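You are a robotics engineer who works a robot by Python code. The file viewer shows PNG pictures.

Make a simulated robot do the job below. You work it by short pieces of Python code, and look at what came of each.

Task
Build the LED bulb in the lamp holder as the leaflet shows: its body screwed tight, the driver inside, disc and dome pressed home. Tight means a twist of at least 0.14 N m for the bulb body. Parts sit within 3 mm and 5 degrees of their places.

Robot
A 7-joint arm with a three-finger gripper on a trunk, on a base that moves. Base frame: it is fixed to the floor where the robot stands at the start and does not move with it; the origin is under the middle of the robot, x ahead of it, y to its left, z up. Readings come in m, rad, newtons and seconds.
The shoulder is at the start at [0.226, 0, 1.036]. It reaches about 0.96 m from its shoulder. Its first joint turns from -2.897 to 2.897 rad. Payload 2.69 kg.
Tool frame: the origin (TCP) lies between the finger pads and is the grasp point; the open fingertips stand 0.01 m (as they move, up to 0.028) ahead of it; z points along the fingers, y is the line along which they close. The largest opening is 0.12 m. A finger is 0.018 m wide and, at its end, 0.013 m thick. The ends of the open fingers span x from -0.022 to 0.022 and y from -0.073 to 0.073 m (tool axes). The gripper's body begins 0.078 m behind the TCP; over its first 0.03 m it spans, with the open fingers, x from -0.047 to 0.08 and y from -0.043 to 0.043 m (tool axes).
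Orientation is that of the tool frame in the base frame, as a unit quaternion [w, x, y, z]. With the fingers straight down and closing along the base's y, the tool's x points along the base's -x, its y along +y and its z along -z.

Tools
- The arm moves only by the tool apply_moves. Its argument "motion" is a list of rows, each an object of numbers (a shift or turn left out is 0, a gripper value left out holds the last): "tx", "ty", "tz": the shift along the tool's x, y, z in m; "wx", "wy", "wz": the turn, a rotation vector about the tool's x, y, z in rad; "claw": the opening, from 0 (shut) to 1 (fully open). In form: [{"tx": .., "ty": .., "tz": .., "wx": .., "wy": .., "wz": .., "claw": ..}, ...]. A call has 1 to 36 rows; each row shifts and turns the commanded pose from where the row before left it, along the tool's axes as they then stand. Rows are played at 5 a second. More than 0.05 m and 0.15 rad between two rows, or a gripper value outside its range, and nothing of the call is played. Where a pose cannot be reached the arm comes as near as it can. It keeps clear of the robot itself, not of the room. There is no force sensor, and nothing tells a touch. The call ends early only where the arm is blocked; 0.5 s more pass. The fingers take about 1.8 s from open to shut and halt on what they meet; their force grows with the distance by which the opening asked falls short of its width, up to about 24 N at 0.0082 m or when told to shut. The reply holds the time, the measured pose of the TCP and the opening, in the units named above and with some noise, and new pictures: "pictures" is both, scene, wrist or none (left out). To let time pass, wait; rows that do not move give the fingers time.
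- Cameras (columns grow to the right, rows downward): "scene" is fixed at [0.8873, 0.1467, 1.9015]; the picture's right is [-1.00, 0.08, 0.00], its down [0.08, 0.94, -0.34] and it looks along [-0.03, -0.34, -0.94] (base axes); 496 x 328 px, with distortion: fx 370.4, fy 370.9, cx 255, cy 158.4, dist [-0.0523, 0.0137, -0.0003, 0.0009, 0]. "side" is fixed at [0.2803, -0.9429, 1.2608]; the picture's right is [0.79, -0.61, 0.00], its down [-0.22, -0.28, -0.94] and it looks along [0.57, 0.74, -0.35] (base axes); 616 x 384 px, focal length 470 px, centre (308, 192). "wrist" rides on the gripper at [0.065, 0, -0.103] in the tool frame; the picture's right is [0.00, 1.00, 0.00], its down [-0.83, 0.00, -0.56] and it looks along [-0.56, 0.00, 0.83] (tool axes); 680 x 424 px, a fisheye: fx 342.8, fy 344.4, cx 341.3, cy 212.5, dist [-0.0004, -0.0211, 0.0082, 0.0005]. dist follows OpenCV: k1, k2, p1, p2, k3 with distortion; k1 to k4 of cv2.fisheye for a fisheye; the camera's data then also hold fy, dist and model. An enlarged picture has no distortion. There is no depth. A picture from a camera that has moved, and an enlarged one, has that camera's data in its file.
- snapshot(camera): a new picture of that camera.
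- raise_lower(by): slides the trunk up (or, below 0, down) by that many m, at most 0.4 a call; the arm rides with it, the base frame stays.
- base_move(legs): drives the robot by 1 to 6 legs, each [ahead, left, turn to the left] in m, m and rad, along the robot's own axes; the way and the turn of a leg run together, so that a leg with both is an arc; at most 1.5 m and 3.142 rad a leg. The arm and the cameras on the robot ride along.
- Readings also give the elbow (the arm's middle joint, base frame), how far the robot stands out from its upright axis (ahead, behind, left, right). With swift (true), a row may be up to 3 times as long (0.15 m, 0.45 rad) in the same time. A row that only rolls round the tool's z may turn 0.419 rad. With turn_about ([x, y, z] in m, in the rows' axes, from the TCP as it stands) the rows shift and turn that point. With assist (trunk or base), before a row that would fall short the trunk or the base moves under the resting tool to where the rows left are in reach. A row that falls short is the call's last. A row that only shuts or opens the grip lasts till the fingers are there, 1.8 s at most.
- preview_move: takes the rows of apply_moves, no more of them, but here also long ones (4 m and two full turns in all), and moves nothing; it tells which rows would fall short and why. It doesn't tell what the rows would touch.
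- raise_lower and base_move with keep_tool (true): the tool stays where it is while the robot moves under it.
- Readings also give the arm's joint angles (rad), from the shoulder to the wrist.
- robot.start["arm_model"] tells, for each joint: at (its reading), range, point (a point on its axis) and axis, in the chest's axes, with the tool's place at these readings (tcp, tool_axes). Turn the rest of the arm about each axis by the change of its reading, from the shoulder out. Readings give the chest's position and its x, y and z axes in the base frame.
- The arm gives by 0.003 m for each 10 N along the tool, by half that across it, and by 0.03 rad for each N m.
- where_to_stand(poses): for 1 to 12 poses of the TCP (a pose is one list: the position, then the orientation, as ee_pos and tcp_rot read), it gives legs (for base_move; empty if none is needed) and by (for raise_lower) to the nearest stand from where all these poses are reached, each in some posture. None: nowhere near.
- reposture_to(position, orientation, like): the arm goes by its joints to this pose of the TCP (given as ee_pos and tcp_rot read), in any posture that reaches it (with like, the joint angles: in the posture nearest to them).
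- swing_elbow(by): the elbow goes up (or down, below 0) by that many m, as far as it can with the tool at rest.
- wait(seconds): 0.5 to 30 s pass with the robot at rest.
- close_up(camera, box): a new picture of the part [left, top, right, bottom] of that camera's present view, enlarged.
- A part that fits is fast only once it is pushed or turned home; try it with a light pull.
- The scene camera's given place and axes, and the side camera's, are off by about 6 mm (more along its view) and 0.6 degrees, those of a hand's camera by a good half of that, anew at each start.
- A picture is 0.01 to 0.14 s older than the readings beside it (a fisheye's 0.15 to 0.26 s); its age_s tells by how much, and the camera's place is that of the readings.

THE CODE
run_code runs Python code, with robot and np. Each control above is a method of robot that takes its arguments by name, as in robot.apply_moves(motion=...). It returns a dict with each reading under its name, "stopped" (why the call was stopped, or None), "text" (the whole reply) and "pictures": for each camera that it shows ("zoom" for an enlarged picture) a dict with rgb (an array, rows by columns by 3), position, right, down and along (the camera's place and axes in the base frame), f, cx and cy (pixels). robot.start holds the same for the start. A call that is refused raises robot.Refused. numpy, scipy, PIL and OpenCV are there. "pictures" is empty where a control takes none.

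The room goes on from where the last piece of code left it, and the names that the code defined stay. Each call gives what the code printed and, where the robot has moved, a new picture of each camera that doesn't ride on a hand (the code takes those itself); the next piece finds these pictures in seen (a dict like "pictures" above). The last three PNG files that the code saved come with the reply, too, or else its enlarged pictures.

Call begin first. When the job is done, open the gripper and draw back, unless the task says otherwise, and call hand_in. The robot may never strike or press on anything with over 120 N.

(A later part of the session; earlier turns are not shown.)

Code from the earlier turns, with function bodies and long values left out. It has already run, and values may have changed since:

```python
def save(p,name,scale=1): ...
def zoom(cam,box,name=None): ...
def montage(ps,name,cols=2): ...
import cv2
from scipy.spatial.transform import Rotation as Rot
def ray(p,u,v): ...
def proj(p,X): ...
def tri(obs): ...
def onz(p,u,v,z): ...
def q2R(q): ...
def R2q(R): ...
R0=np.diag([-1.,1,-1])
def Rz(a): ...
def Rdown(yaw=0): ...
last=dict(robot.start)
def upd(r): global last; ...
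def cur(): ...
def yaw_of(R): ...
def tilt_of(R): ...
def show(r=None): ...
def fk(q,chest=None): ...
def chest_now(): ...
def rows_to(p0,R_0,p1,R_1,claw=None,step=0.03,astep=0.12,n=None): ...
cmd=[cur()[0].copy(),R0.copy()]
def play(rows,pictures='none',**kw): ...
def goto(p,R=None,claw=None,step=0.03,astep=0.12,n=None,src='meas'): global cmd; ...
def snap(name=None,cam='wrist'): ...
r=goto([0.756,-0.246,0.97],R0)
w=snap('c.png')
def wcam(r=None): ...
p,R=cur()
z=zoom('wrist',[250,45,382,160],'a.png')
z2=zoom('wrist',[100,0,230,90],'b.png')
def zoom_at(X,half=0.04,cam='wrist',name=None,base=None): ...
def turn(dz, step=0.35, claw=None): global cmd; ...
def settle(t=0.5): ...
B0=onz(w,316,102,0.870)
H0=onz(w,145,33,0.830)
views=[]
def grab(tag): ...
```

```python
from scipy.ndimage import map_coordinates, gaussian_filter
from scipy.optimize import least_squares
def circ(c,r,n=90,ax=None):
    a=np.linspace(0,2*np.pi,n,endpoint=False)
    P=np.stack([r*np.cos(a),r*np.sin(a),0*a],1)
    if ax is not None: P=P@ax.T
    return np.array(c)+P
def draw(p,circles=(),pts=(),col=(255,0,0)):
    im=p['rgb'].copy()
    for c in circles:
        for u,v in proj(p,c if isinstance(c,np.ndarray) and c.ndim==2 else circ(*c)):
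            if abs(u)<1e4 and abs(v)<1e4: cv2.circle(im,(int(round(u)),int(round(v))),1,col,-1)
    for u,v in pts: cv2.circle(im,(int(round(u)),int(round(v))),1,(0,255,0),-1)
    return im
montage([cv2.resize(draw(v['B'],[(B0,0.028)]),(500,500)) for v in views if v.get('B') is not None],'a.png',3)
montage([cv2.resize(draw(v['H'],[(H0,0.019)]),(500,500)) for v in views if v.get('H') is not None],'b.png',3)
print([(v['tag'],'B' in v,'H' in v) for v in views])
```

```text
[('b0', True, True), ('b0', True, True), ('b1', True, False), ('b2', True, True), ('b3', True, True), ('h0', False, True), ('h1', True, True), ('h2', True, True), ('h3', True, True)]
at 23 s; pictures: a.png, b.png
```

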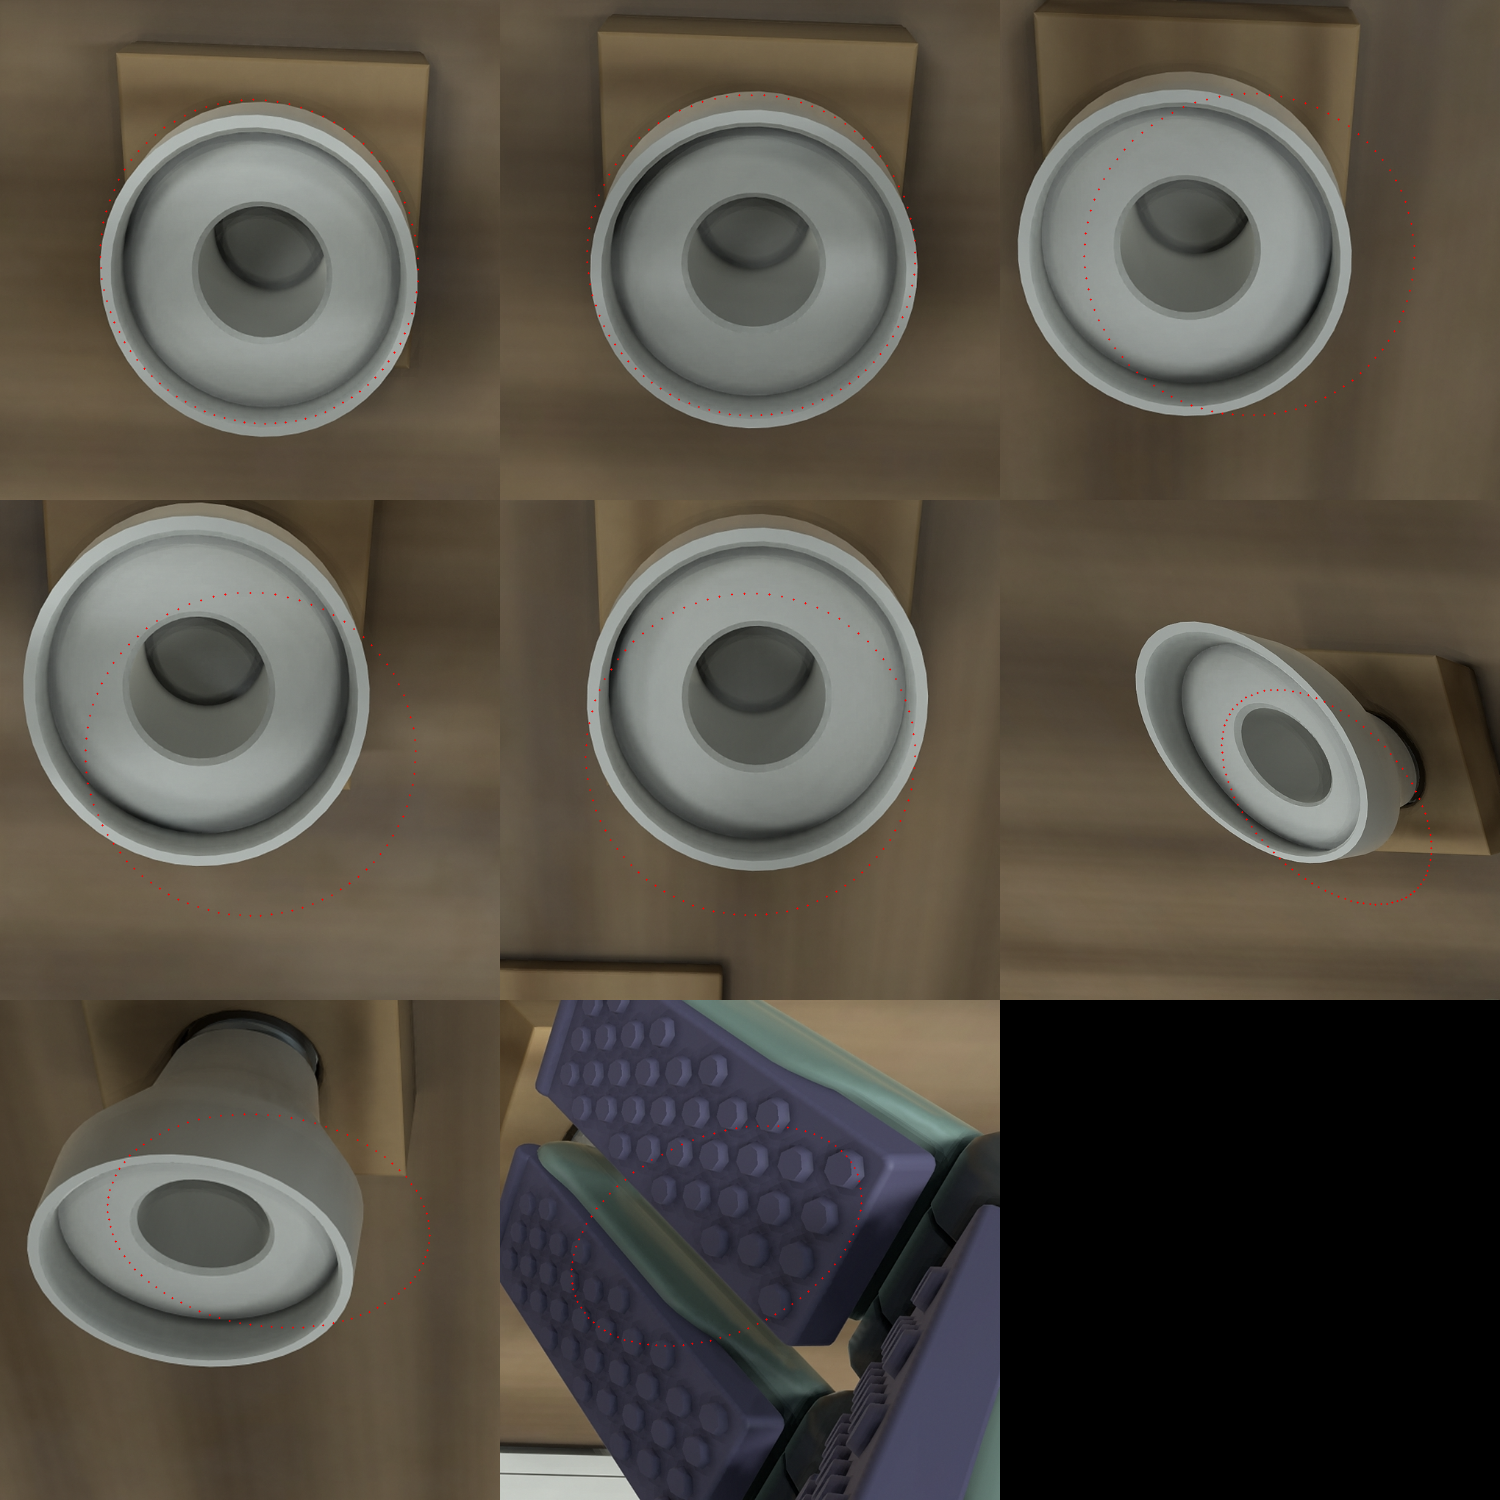

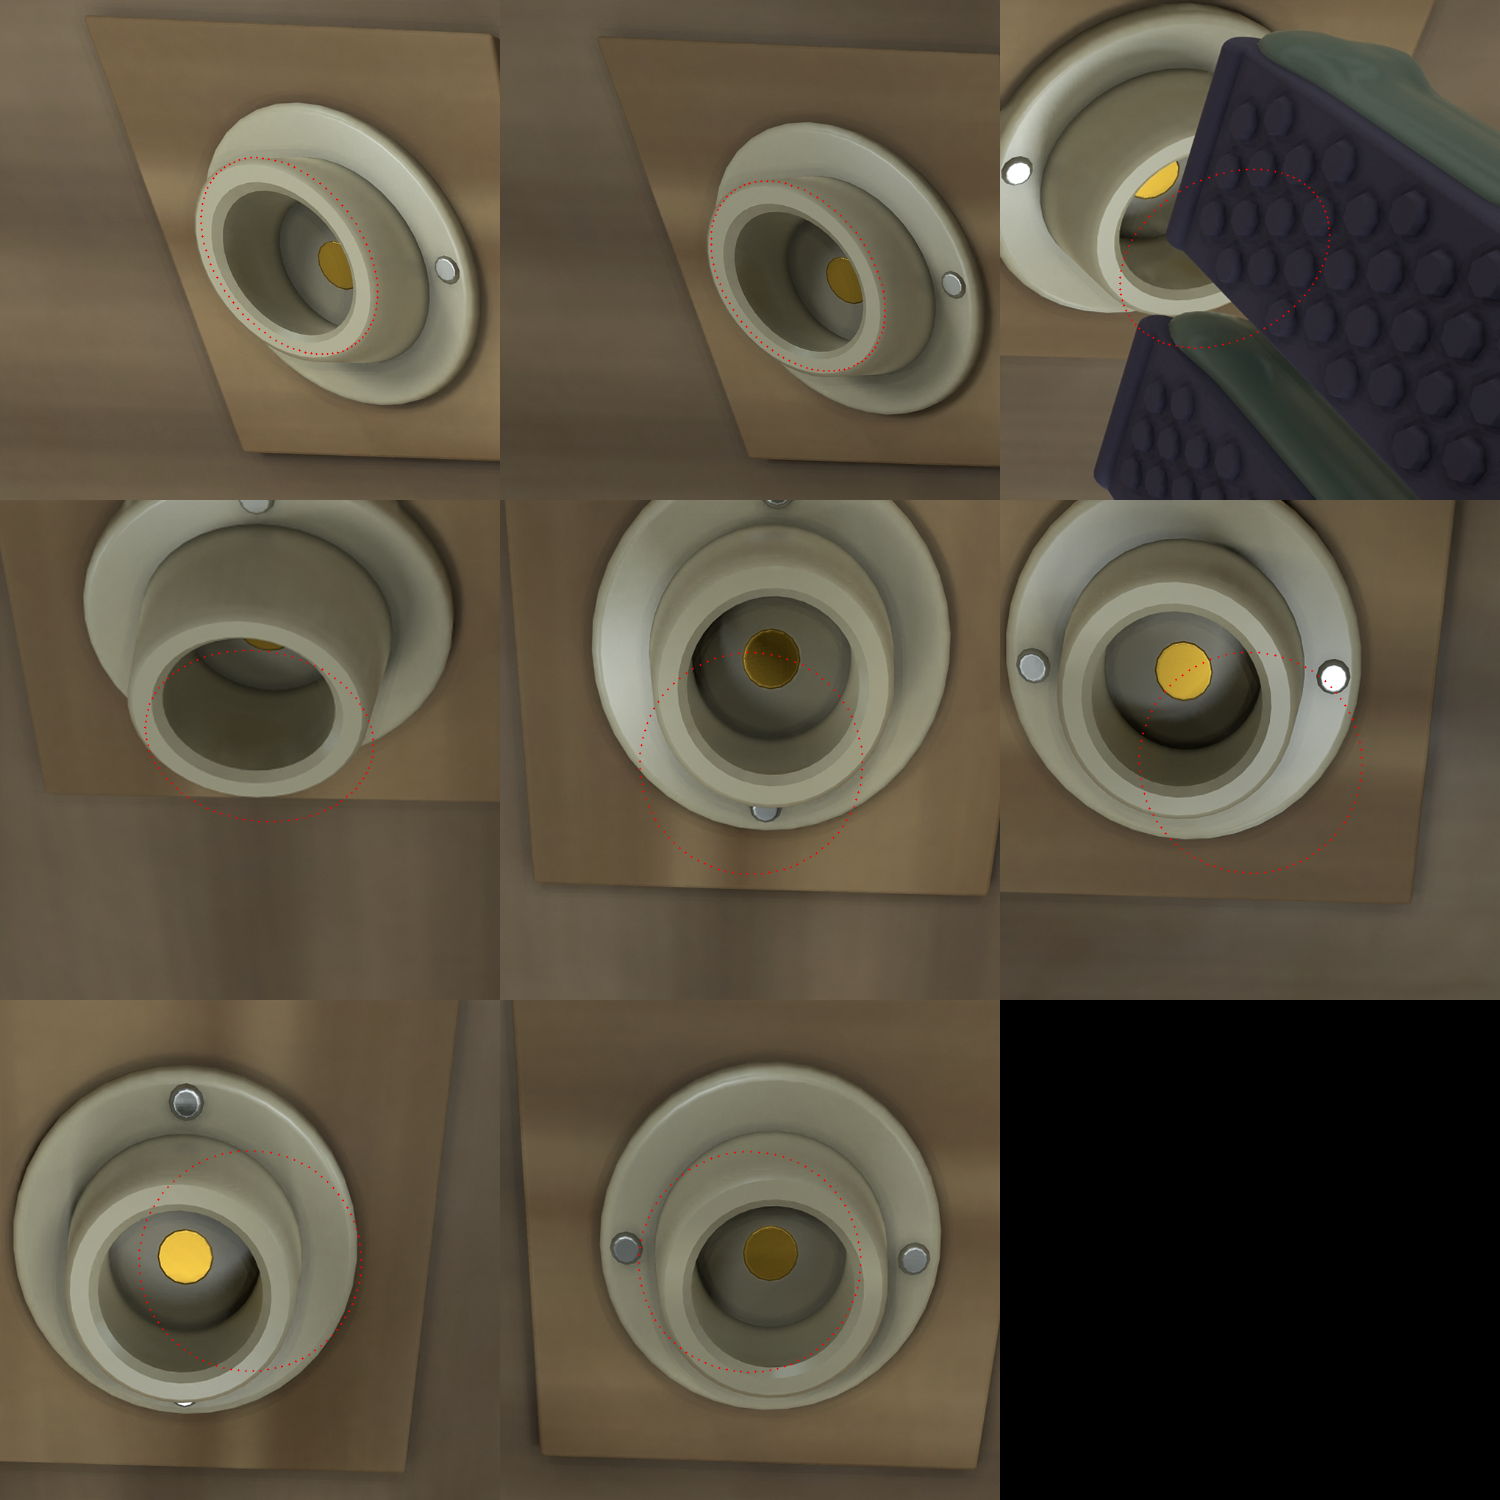

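```python
CAL=np.zeros(6)
def corr(p,cal=None):
    # corrected camera: offsets in the camera's own axes
    cal=CAL if cal is None else cal
    Rc=np.stack([p['right'],p['down'],p['along']],1)
    U,_,Vt=np.linalg.svd(Rc); Rc=U@Vt
    q=dict(p); q['position']=np.array(p['position'])+Rc@cal[:3]
    Rn=Rc@Rot.from_rotvec(cal[3:]).as_matrix()
    q['right'],q['down'],q['along']=Rn[:,0],Rn[:,1],Rn[:,2]
    return q
Bv=[v['B'] for v in views if v.get('B') is not None]; Hv=[v['H'] for v in views if v.get('H') is not None]
Bc={0:(259,275.5),1:(253.5,269),2:(184.5,252),3:(196.5,191),4:(257.5,199),5:(251.5,242),6:(190,260.5)}
Hc={0:(289.5,263),1:(299.5,281.5),3:(249.5,204),4:(276.5,185),5:(181,204.5),6:(184.5,291.5),7:(276.5,286.5)}
def bbc(p,c,r):
    u=proj(p,circ(c,r)); return (u.min(0)+u.max(0))/2
def res0(x):
    o=[]
    for k,c in Bc.items(): 
        p=Bv[k]; s=np.array(p['rgb'].shape[1::-1])/500; o+=list((bbc(corr(p,x[:6]),x[6:9],0.028)-np.array(c)*s)/p['f']*0.2/0.0005)
    for k,c in Hc.items():
        p=Hv[k]; s=np.array(p['rgb'].shape[1::-1])/500; o+=list((bbc(corr(p,x[:6]),x[9:12],0.014)-np.array(c)*s)/p['f']*0.2/0.0005)
    return np.r_[o,x[:3]/0.005,x[3:6]/0.01]
s=least_squares(res0,np.r_[np.zeros(6),B0,H0],x_scale=0.001); print(s.x); print(s.fun.round(1))
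x0=s.x.copy()
def edges(p,c,r,dr=0.0012,n=120,pol=0,ax=None,minG=2.0,sig=1.0,chan=None):
    g=p['rgb'].astype(float).mean(2) if chan is None else chan(p['rgb'].astype(float))
    g=gaussian_filter(g,sig)
    rs=np.linspace(r-dr,r+dr,49)
    UV=np.stack([proj(p,circ(c,ri,n,ax)) for ri in rs],1)
    I=map_coordinates(g,[UV[...,1],UV[...,0]],order=1,mode='nearest')
    ds=np.linalg.norm(UV[:,-1]-UV[:,0],axis=1)/48
    G=np.gradient(I,axis=1)/ds[:,None]
    G=np.abs(G) if pol==0 else G*pol
    out=[]
    H,W=g.shape
    for i in range(n):
        j=G[i].argmax()
        if 1<j<47 and G[i,j]>minG and 2<UV[i,j,0]<W-3 and 2<UV[i,j,1]<H-3:
            a,b,cc=G[i,j-1:j+2]; d=0.5*(a-cc)/(a-2*b+cc) if a-2*b+cc!=0 else 0
            out.append(UV[i,j]+d*(UV[i,j+1]-UV[i,j-1])/2)
    return np.array(out).reshape(-1,2)
def backz(p,uv,z):
    x=(uv[:,0]-p['cx'])/p['f']; y=(uv[:,1]-p['cy'])/p.get('fy',p['f'])
    d=np.array(p['along'])+x[:,None]*p['right']+y[:,None]*p['down']
    return p['position']+d*((z-p['position'][2])/d[:,2])[:,None]
montage([cv2.resize(draw(corr(Bv[k],x0[:6]),[(x0[6:9],0.028)]),(400,400)) for k in Bc]+[cv2.resize(draw(corr(Hv[k],x0[:6]),[(x0[9:12],0.014)]),(400,400)) for k in Hc],'a.png',4)
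```

```text
[ 0.0034  0.0072  0.0047  0.0131  0.0036 -0.0022  0.7545 -0.258   0.8767
  0.7011 -0.3868  0.8374]
[-0.1 -1.2 -0.  -0.5  1.4  1.9  0.2  0.3  2.1  1.4 -0.5 -1.   1.3 -1.8
  0.7 -0.3  0.1  0.6  1.4  1.3 -2.6  2.1 -2.7 -1.6  0.  -0.  -0.5 -0.7
  0.7  1.4  0.9  1.3  0.4 -0.2]
at 23 s; pictures: a.png
```

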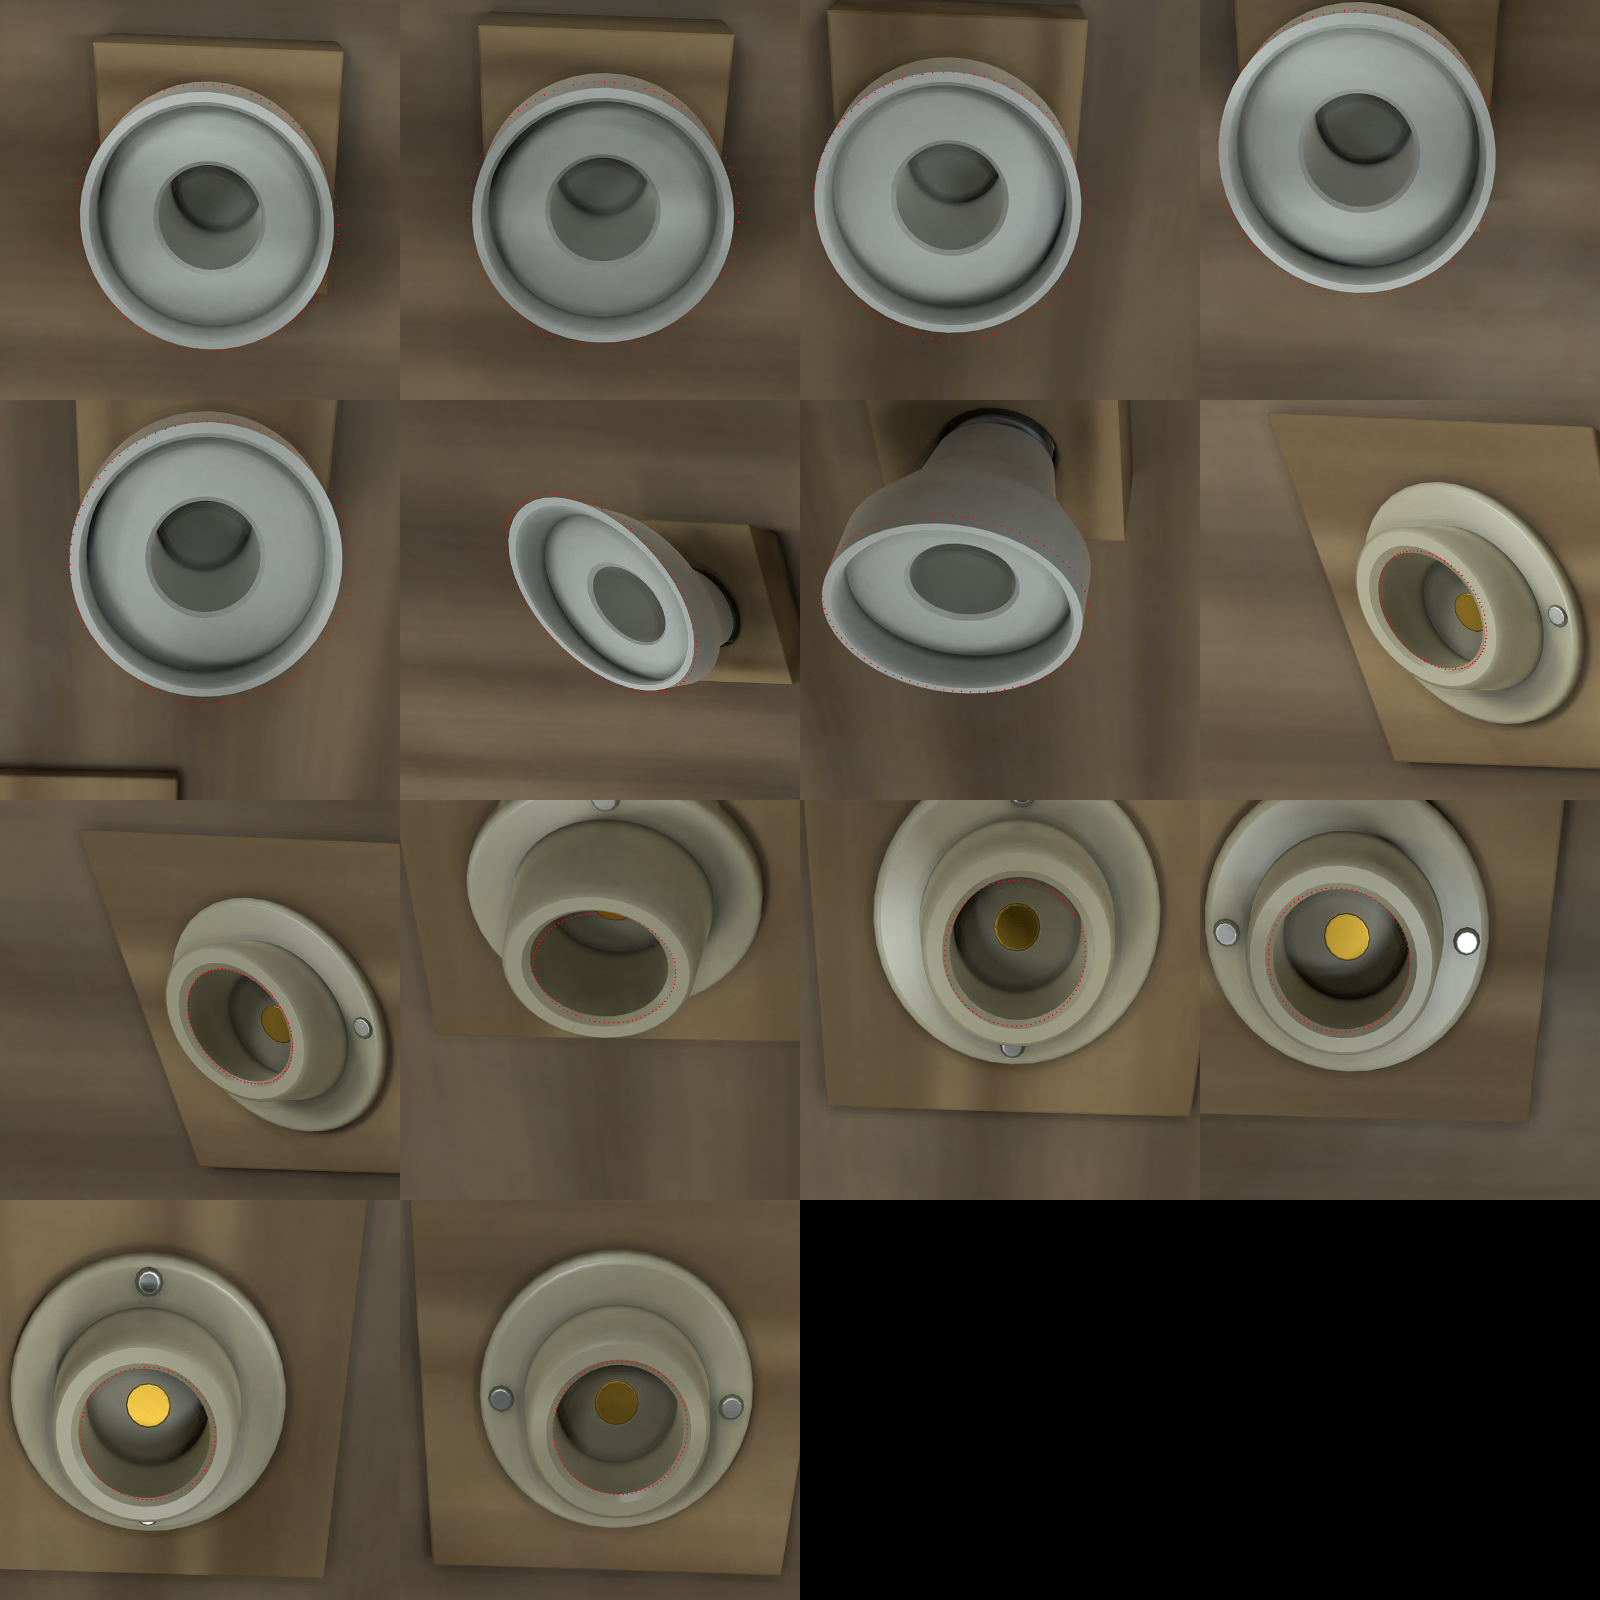

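```python
def fitc(P,r=None):
    c0=P[:,:2].mean(0)
    if r is None:
        s=least_squares(lambda x:np.linalg.norm(P[:,:2]-x[:2],axis=1)-x[2],np.r_[c0,np.linalg.norm(P[:,:2]-c0,axis=1).mean()],loss='cauchy',f_scale=0.0001,x_scale=0.001)
        return s.x[:2],s.x[2],s.fun
    s=least_squares(lambda x:np.linalg.norm(P[:,:2]-x[:2],axis=1)-r,c0,loss='cauchy',f_scale=0.0001,x_scale=0.001)
    return s.x,r,s.fun
def track(p,c,r,pol=0,drs=(0.0015,0.0008,0.0004),fixr=False,**kw):
    c=np.array(c,float)
    for dr in drs:
        e=edges(p,c,r,dr,pol=pol,**kw)
        cc,r,f=fitc(backz(p,e,c[2]),r if fixr else None); c[:2]=cc
    e=e[np.abs(f)<0.0003]
    return c,r,e
EB={};EH={};ims=[]
for k in Bc:
    p=corr(Bv[k],x0[:6]); s_=np.array(p['rgb'].shape[1::-1])/500
    c=onz(p,*(np.array(Bc[k])*s_),x0[8]); c[:2]+=onz(p,*(np.array(Bc[k])*s_),x0[8])[:2]-onz(p,*bbc(p,c,0.027),x0[8])[:2]
    c,r,e=track(p,c,0.027,pol=-1,drs=(0.001,0.0006,0.0004)); EB[k]=e; print('B',k,c,round(r,5),len(e)); ims.append(cv2.resize(draw(p,[],e),(400,400)))
for k in Hc:
    p=corr(Hv[k],x0[:6]); s_=np.array(p['rgb'].shape[1::-1])/500
    c=onz(p,*(np.array(Hc[k])*s_),x0[11]); c[:2]+=onz(p,*(np.array(Hc[k])*s_),x0[11])[:2]-onz(p,*bbc(p,c,0.0138),x0[11])[:2]
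    c,r,e=track(p,c,0.0138,pol=1,drs=(0.0007,0.0005,0.0004),minG=1); EH[k]=e; print('H',k,c,round(r,5),len(e)); ims.append(cv2.resize(draw(p,[],e),(400,400)))
montage(ims,'a.png',4)
```

```text
B 0 [ 0.7549 -0.258   0.8767] 0.02712 119
B 1 [ 0.7545 -0.258   0.8767] 0.02695 118
B 2 [ 0.7551 -0.2589  0.8767] 0.02712 119
B 3 [ 0.7548 -0.2578  0.8767] 0.02732 120
B 4 [ 0.7535 -0.2572  0.8767] 0.02706 120
B 5 [ 0.7544 -0.2579  0.8767] 0.02714 120
B 6 [ 0.7555 -0.2565  0.8767] 0.02721 120
H 0 [ 0.7011 -0.3876  0.8374] 0.01364 120
H 1 [ 0.7008 -0.387   0.8374] 0.0136 119
H 3 [ 0.7001 -0.3855  0.8374] 0.01356 120
H 4 [ 0.7017 -0.3858  0.8374] 0.01364 119
H 5 [ 0.7005 -0.388   0.8374] 0.01435 71
H 6 [ 0.7011 -0.3869  0.8374] 0.01433 76
H 7 [ 0.7014 -0.3871  0.8374] 0.0136 118
at 23 s; pictures: a.png
```

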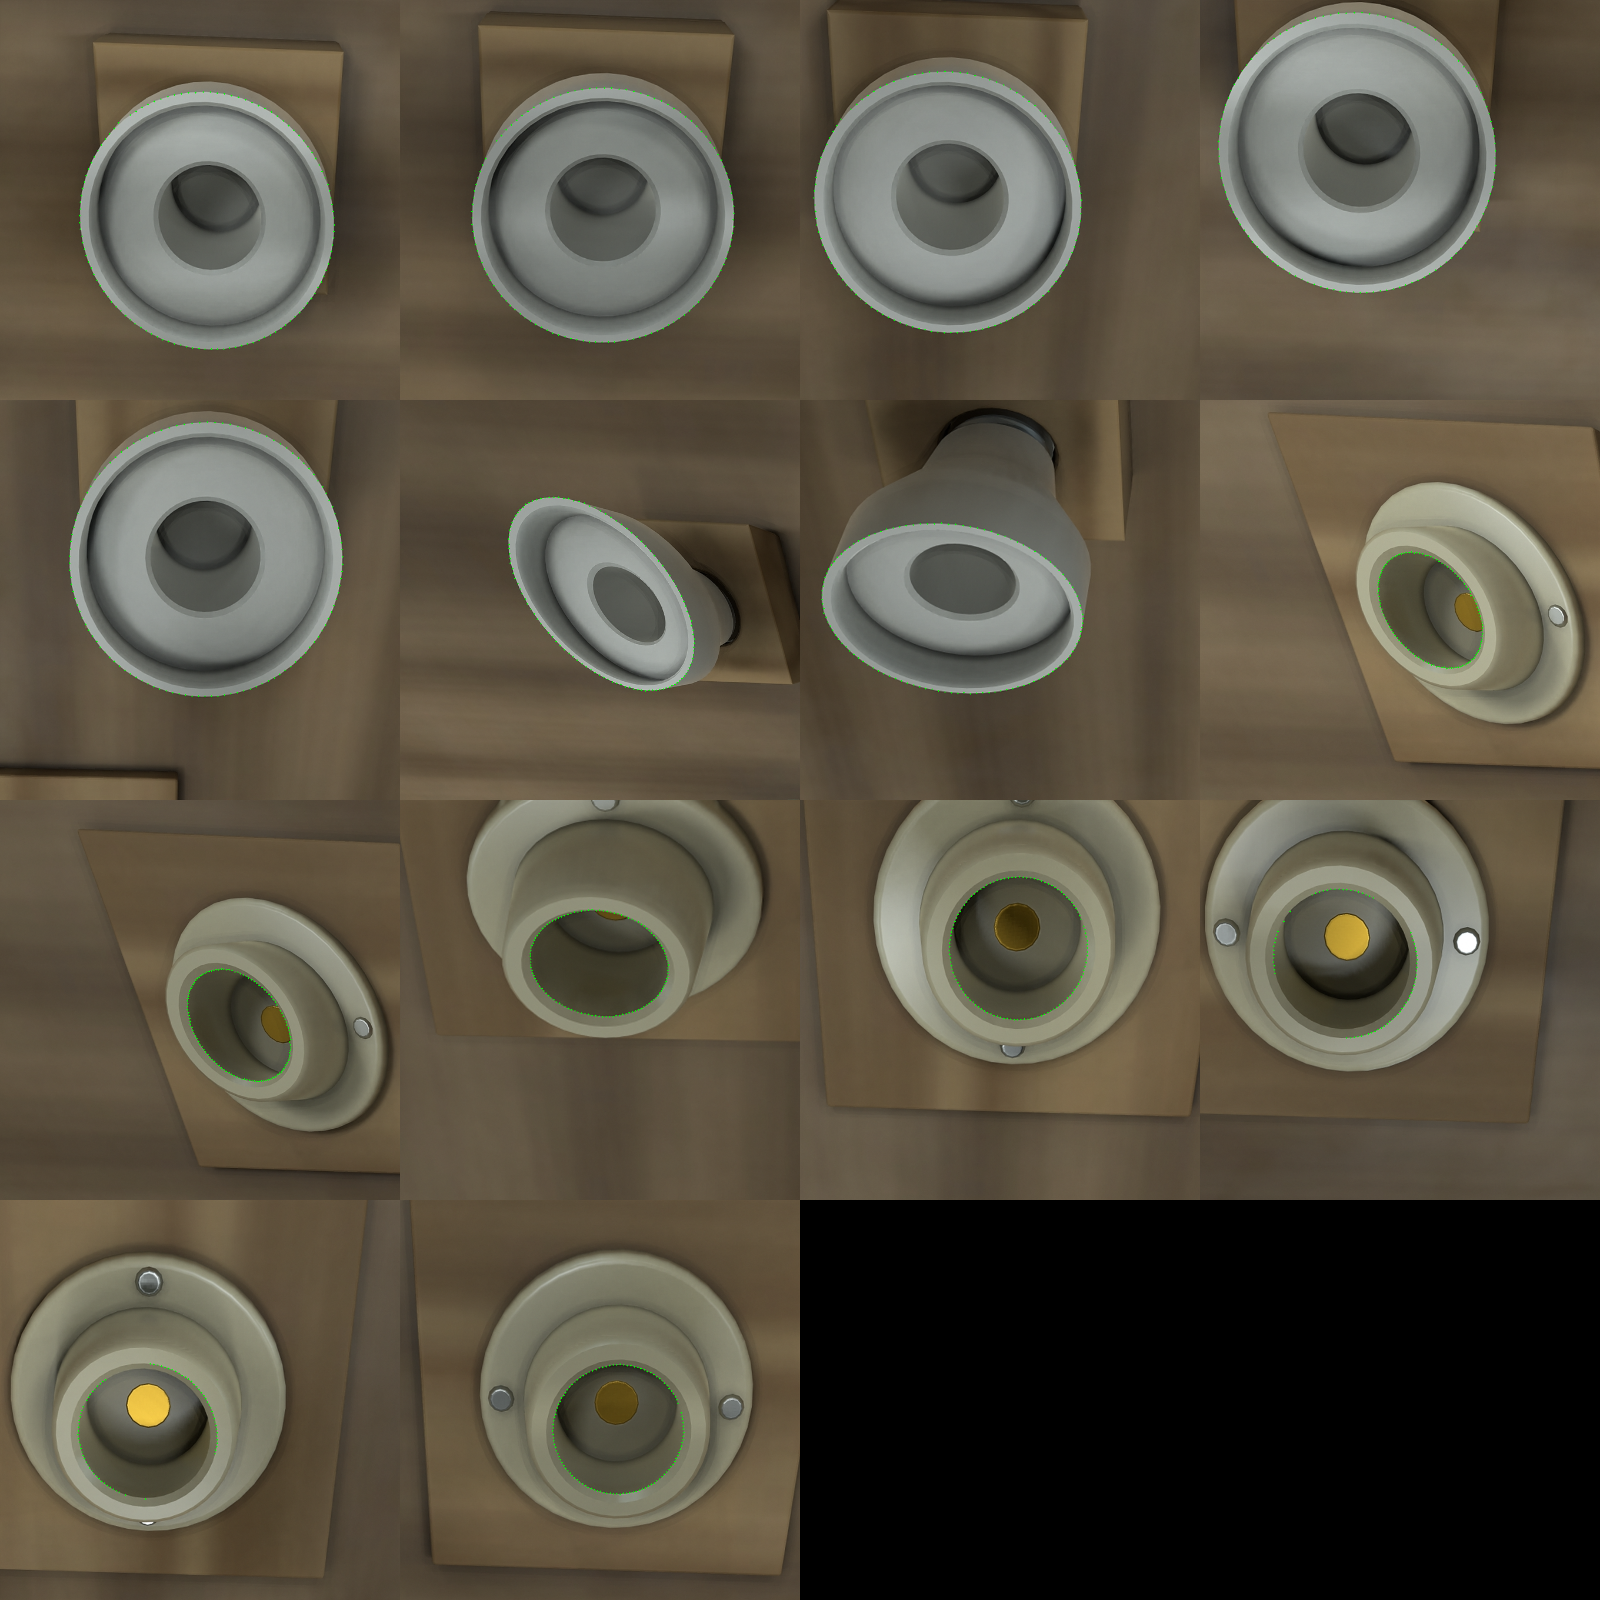

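```python
for k in (5,6):
    p=corr(Hv[k],x0[:6]); s_=np.array(p['rgb'].shape[1::-1])/500
    c=onz(p,*(np.array(Hc[k])*s_),x0[11]); c[:2]+=onz(p,*(np.array(Hc[k])*s_),x0[11])[:2]-onz(p,*bbc(p,c,0.0136),x0[11])[:2]
    c,r,e=track(p,c,0.0136,pol=1,drs=(0.0005,0.0004,0.0003),minG=1); EH[k]=e; print('H',k,c,round(r,5),len(e))
def vidx(p):
    for i,v in enumerate(views):
        if v.get('B') is p or v.get('H') is p: return i
OBS=[(vidx(Bv[k]),Bv[k],0,EB[k][::3]) for k in EB]+[(vidx(Hv[k]),Hv[k],1,EH[k][::3]) for k in EH]
def perturb(p,d):
    # tool pose error about the wrist: shift d[:3], turn d[3:] (base axes) about the tcp
    t=p['tcp'][0]; Rr=Rot.from_rotvec(d[3:]).as_matrix(); q=dict(p)
    q['position']=t+Rr@(p['position']-t)+d[:3]
    for k in('right','down','along'): q[k]=Rr@p[k]
    return q
def bundle(OBS,objs,nv,cal0):
    no=len(objs)
    def res(x):
        cal=x[:6]; ob=x[6:6+4*no].reshape(no,4); dv=x[6+4*no:].reshape(nv,6); o=[]
        for i,p,j,e in OBS:
            q=perturb(corr(p,cal),dv[i]); P=backz(q,e,ob[j,2])
            o.append((np.linalg.norm(P[:,:2]-ob[j,:2],axis=1)-ob[j,3])/0.0001)
        return np.concatenate(o+[cal[:3]/0.004,cal[3:]/0.007,(dv[:,:3]/0.0005).ravel(),(dv[:,3:]/0.0015).ravel()])
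    s=least_squares(res,np.r_[cal0,np.ravel(objs),np.zeros(6*nv)],x_scale=0.001)
    cov=np.linalg.inv(s.jac.T@s.jac); sd=np.sqrt(np.diag(cov))
    return s.x[:6],s.x[6:6+4*no].reshape(no,4),s.x[6+4*no:].reshape(nv,6),sd[:6+4*no],s
cal,ob,dv,sd,s=bundle(OBS,[np.r_[x0[6:9],0.0271],np.r_[x0[9:12],0.0136]],len(views),x0[:6])
print(cal,ob,dv*1000,sd*1000,np.sqrt(np.mean(s.fun**2)),sep='\n')
CAL=cal.copy()
```

```text
H 5 [ 0.7013 -0.3874  0.8374] 0.01358 119
H 6 [ 0.7018 -0.3868  0.8374] 0.0137 120
[ 0.0031  0.0067  0.0047  0.0078  0.0053 -0.0011]
[[ 0.7548 -0.2581  0.8776  0.027 ]
 [ 0.7015 -0.3869  0.8381  0.0136]]
[[-0.4376 -0.1779  0.0086 -0.6977 -0.1136 -0.1719]
 [-0.3465 -0.1993  0.9938 -0.3351 -1.2994  1.2064]
 [-0.1439  0.6617 -0.0084  0.3976 -0.0559  0.0448]
 [-0.0714 -0.0017 -1.105  -0.0955  0.0413  0.0024]
 [ 1.0831 -0.4725  0.4748  0.2507 -1.059   0.2656]
 [-0.3478 -0.5623 -0.0189 -0.424   0.2585  0.0014]
 [ 0.5738  0.6287  0.6566  0.5998 -1.779  -0.7675]
 [-0.0359 -0.0087 -1.0359 -0.3732  0.8732 -0.4506]
 [-0.2736  0.1319  0.0342  0.0385  0.3284  0.0266]]
[0.2566 2.2336 3.3239 0.8768 1.4827 1.9693 0.2321 0.2336 4.0341 0.0636
 0.2333 0.2379 4.0486 0.0326]
0.48299204365819115
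at 23 s; pictures: none, as the robot has not moved
```

```python
H0=ob[1,:3].copy(); B0=ob[0,:3].copy()
def Rx(a): return Rot.from_rotvec([a,0,0]).as_matrix()
def Ry(a): return Rot.from_rotvec([0,a,0]).as_matrix()
newv=[]
goto([H0[0],H0[1],0.96],R0)
for Rw in (Rx(0.55),Rx(-0.3),Ry(-0.5),Ry(0.3)):
    R=Rw@R0; P=H0-R[:,2]*0.12
    p_,R_=cur(); t=robot.preview_move(motion=rows_to(p_,R_,P,R,n=8))['text']; print(t)
    if 'every row' in t:
        goto(P,R); newv.append(grab('t'))
goto([H0[0],H0[1],0.96],R0)
ims=[]
for v in newv:
    i=[k for k,u in enumerate(views) if u is v][0]
    p=corr(v['H']); c,r,e=track(p,H0,0.0136,pol=1,drs=(0.002,0.001,0.0005,0.0003),minG=1,fixr=True); print(i,c,len(e)); v['eH']=e
    ims.append(cv2.resize(draw(p,[(H0,0.0136)],e),(500,500)))
montage(ims,'a.png',2)
```

```text
every row is in reach
t 25.7 pos [ 0.7022 -0.4518  0.9427] yaw -0.002 tilt [0.0044 0.5236] gap 0.1203 q [-0.246, 1.951, 1.662, 1.632, 1.326, 1.998, 1.817] elbow [0.5878, -0.2309, 1.1647] stop None
every row is in reach
t 28.2 pos [ 0.7013 -0.3519  0.9504] yaw 0.004 tilt [ 0.0026 -0.2946] gap 0.1203 q [-0.955, 1.637, 1.25, 1.939, 1.236, 1.587, 2.094] elbow [0.4908, -0.0046, 1.0725] stop None
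every row is in reach
t 30.1 pos [ 0.6446 -0.3849  0.9435] yaw 0.002 tilt [ 0.4753 -0.0053] gap 0.1203 q [-0.934, 1.873, 1.288, 2.431, 1.66, 1.501, 1.581] elbow [0.4856, -0.0222, 1.1555] stop None
every row is in reach
t 32.5 pos [ 0.7357 -0.3872  0.9529] yaw -0.004 tilt [-0.2946  0.0065] gap 0.1203 q [-0.574, 1.829, 1.491, 1.491, 1.073, 1.843, 2.159] elbow [0.5692, -0.1202, 1.1307] stop None
9 [ 0.7014 -0.3895  0.8381] 54
10 [ 0.7018 -0.3859  0.8381] 119
11 [ 0.7009 -0.3871  0.8381] 38
12 [ 0.7025 -0.3875  0.8381] 54
at 34 s; pictures: scene, side, a.png
```

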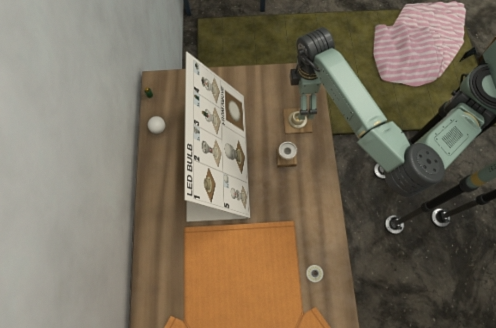

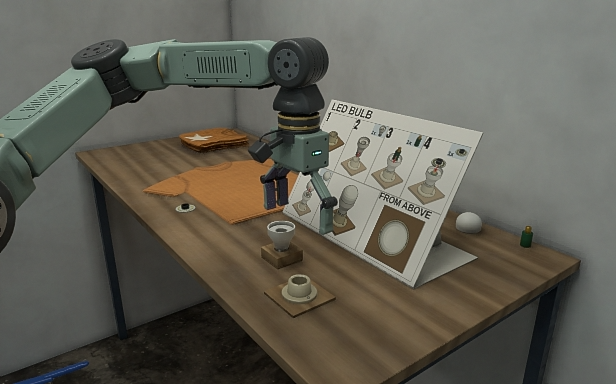

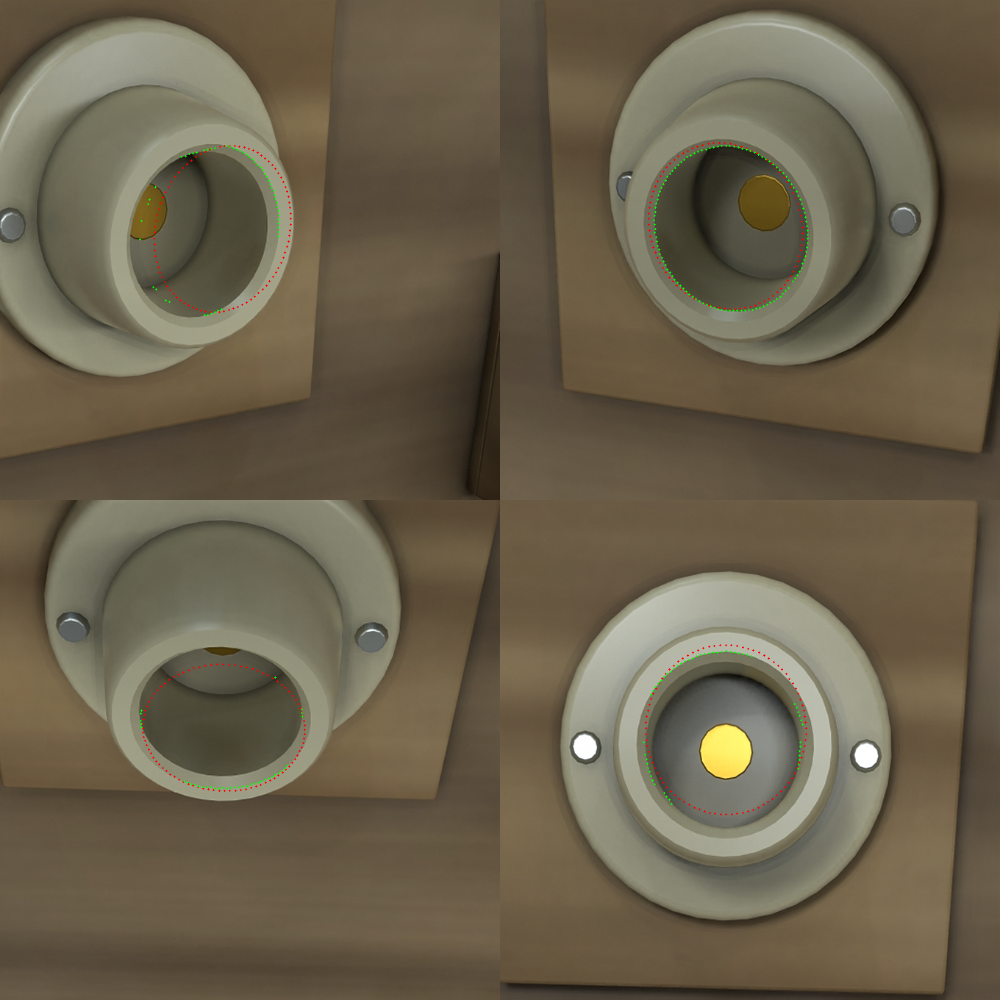

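```python
def init_c(p,uv500,z,r):
    s_=np.array(p['rgb'].shape[1::-1])/500; t=np.array(uv500)*s_
    c=onz(p,*t,z)
    for _ in range(2): c[:2]+=onz(p,*t,z)[:2]-onz(p,*bbc(p,c,r),z)[:2]
    return c
ims=[];OBS2=list(OBS)
for i,uv in {9:(198,233),10:(231,228),11:(221,212),12:(226,244)}.items():
    p=corr(views[i]['H']); c=init_c(p,uv,H0[2],0.0136)
    c,r,e=track(p,c,0.0136,pol=1,drs=(0.0005,0.0004,0.0003),minG=1); print(i,c,r,len(e))
    ims.append(cv2.resize(draw(p,[],e),(400,400))); OBS2.append((i,views[i]['H'],1,e[::3]))
montage(ims,'a.png',4)
cal,ob,dv,sd,s=bundle(OBS2,ob,len(views),CAL)
print(cal,ob,dv*1000,sd*1000,np.sqrt(np.mean(s.fun**2)),sep='\n')
```

```text
9 [ 0.7018 -0.3916  0.8381] 0.013466218856598428 120
10 [ 0.7018 -0.3859  0.8381] 0.013521164045402085 120
11 [ 0.698  -0.3874  0.8381] 0.013495909702259688 119
12 [ 0.7039 -0.387   0.8381] 0.013473929418843672 108
[ 0.0031  0.0033  0.0095  0.0081  0.0064 -0.0023]
[[ 0.7548 -0.2581  0.8714  0.027 ]
 [ 0.7017 -0.3871  0.8318  0.0136]]
[[-0.3396 -0.2839 -0.0916 -0.6361 -0.2733 -0.0626]
 [-0.2278 -0.3299  0.8665 -0.2796 -1.4652  1.3153]
 [-0.0185  0.7579 -0.1254  0.4814 -0.1469  0.0458]
 [-0.1727  0.0833 -1.2244 -0.0273  0.11    0.0111]
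 [ 0.9711 -0.6014  0.3493  0.1519 -0.9785  0.2648]
 [-0.2937 -0.8798 -0.2086 -0.6978  0.2499 -0.0241]
 [ 0.6297  0.4887  0.4743  0.8735 -1.7819 -0.8021]
 [ 0.2529 -0.1386 -1.1973 -0.1052  0.5362 -0.4385]
 [ 0.0199 -0.1837 -0.1464 -0.2592  0.1651 -0.0125]
 [-0.3713  0.3639  0.13    0.6005  0.3459  0.2145]
 [-0.234   0.7179  0.351   0.4051  0.1988 -0.0718]
 [-0.0342  0.203   0.0996  0.2678  0.0513  0.1036]
 [-0.1818 -0.1973  0.723  -0.2416  0.5639  0.0606]]
[0.2401 0.4396 0.6956 0.8312 1.318  1.6932 0.2271 0.232  0.6467 0.0564
 0.1858 0.1884 0.6314 0.0286]
0.5099873894719645
at 34 s; pictures: a.png
```

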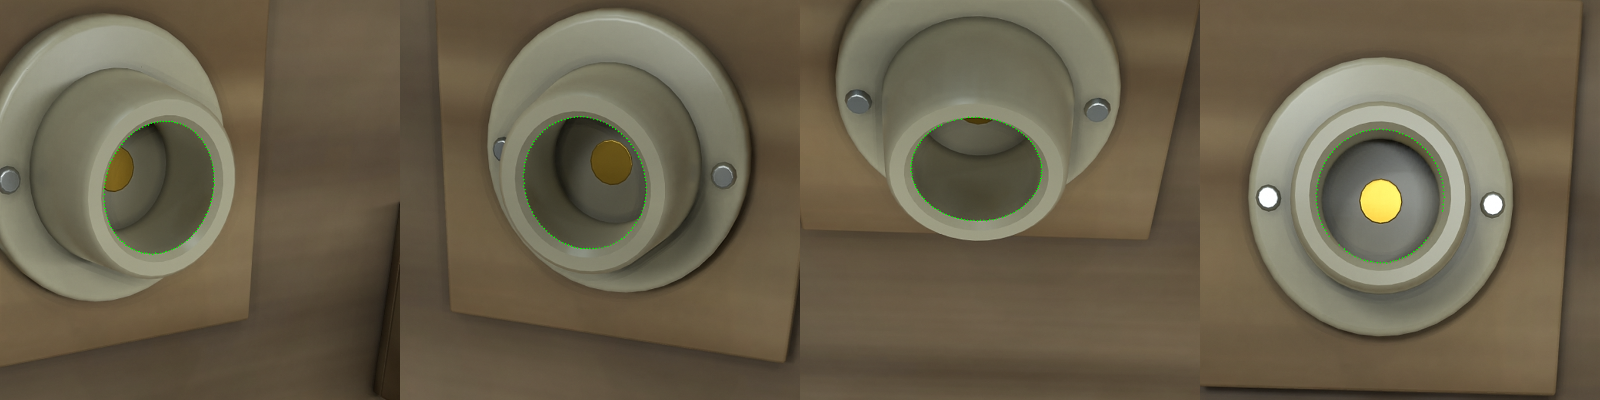

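```python
CAL=cal.copy(); B0=ob[0,:3].copy(); H0=ob[1,:3].copy(); DV=dv.copy()
def cv_(p): return perturb(corr(p),DV[vidx(p)])
def t5(p,u,v): 
    s_=np.array(p['rgb'].shape[1::-1])/500; return (cv_(p),u*s_[0],v*s_[1])
print('gold',tri([t5(Hv[4],271,158),t5(Hv[5],184,170),t5(Hv[6],185,256),t5(Hv[7],270,253),t5(views[12]['H'],226,251),t5(views[10]['H'],264,202)]))
print('plate corner +x-y',tri([t5(Hv[0],245,451),t5(Hv[7],41,453),t5(views[10]['H'],65,388)]))
print('plate corner +x+y',tri([t5(Hv[7],476,468),t5(views[10]['H'],481,451),t5(views[9]['H'],310,397),t5(views[11]['H'],436,298)]))
print('block top corner -x-y',tri([t5(Bv[0],117,53),t5(Bv[1],99,32),t5(Bv[3],350,290)]))
# body inner circles: fit z,r given the axis
def fit_zr(ps,c,r,z,pol,dr=0.0006):
    for it in range(3):
        E=[edges(p,[c[0],c[1],z],r,dr,pol=pol,minG=0.7) for p in ps]
        s=least_squares(lambda x:np.concatenate([np.linalg.norm(backz(p,e,x[0])[:,:2]-c[:2],axis=1)-x[1] for p,e in zip(ps,E)]),[z,r],loss='cauchy',f_scale=0.0001,x_scale=0.001)
        z,r=s.x; dr*=0.7
    return z,r,np.median(np.abs(s.fun))
ps=[cv_(Bv[k]) for k in range(7)]
for z in (0.864,0.862,0.860): print('hole',fit_zr(ps,B0,0.0115,z,1))
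print('rim inner',fit_zr(ps,B0,0.025,B0[2],1))
montage([draw(ps[6],[([B0[0],B0[1],0.8614],0.025),([B0[0],B0[1],0.8514],0.027),([B0[0],B0[1],0.8614],0.0115)]),draw(ps[1],[([B0[0],B0[1],0.8614],0.025),([B0[0],B0[1],0.8514],0.027),([B0[0],B0[1],0.8314],0.0115)])],'a.png')
settle(); w=corr(snap()); p,R=cur()
pts=[[sx*0.009,-0.06,0.01] for sx in(-1,1)]+[[x,0.06,0.01] for x in(-0.022,-0.004,0.004,0.022)]+[[0,0,0],[0,0,0.02]]
im=draw(w,[],proj(w,p+np.array(pts)@R.T)); save(im,'b.png',2)
```

```text
gold (array([ 0.7017, -0.3871,  0.8108]), [0.0001, 0.0001, 0.0, 0.0001, 0.0001, 0.0001])
plate corner +x-y (array([ 0.7454, -0.4329,  0.804 ]), [0.0001, 0.0, 0.0001])
plate corner +x+y (array([ 0.7472, -0.3432,  0.8046]), [0.0002, 0.0002, 0.0001, 0.0001])
block top corner -x-y (array([ 0.7241, -0.2871,  0.8237]), [0.0001, 0.0001, 0.0002])
hole (np.float64(0.8640204599260471), np.float64(0.011717510555008045), np.float64(0.00011132464203001367))
hole (np.float64(0.8623547206332126), np.float64(0.011399455442819022), np.float64(2.4899273388123873e-05))
hole (np.float64(0.8623548307401407), np.float64(0.011399305268544966), np.float64(2.4846786106736372e-05))
rim inner (np.float64(0.8713568663197807), np.float64(0.025201687815192702), np.float64(2.581459570695499e-05))
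at 34 s; pictures: scene, side, a.png, b.png
```

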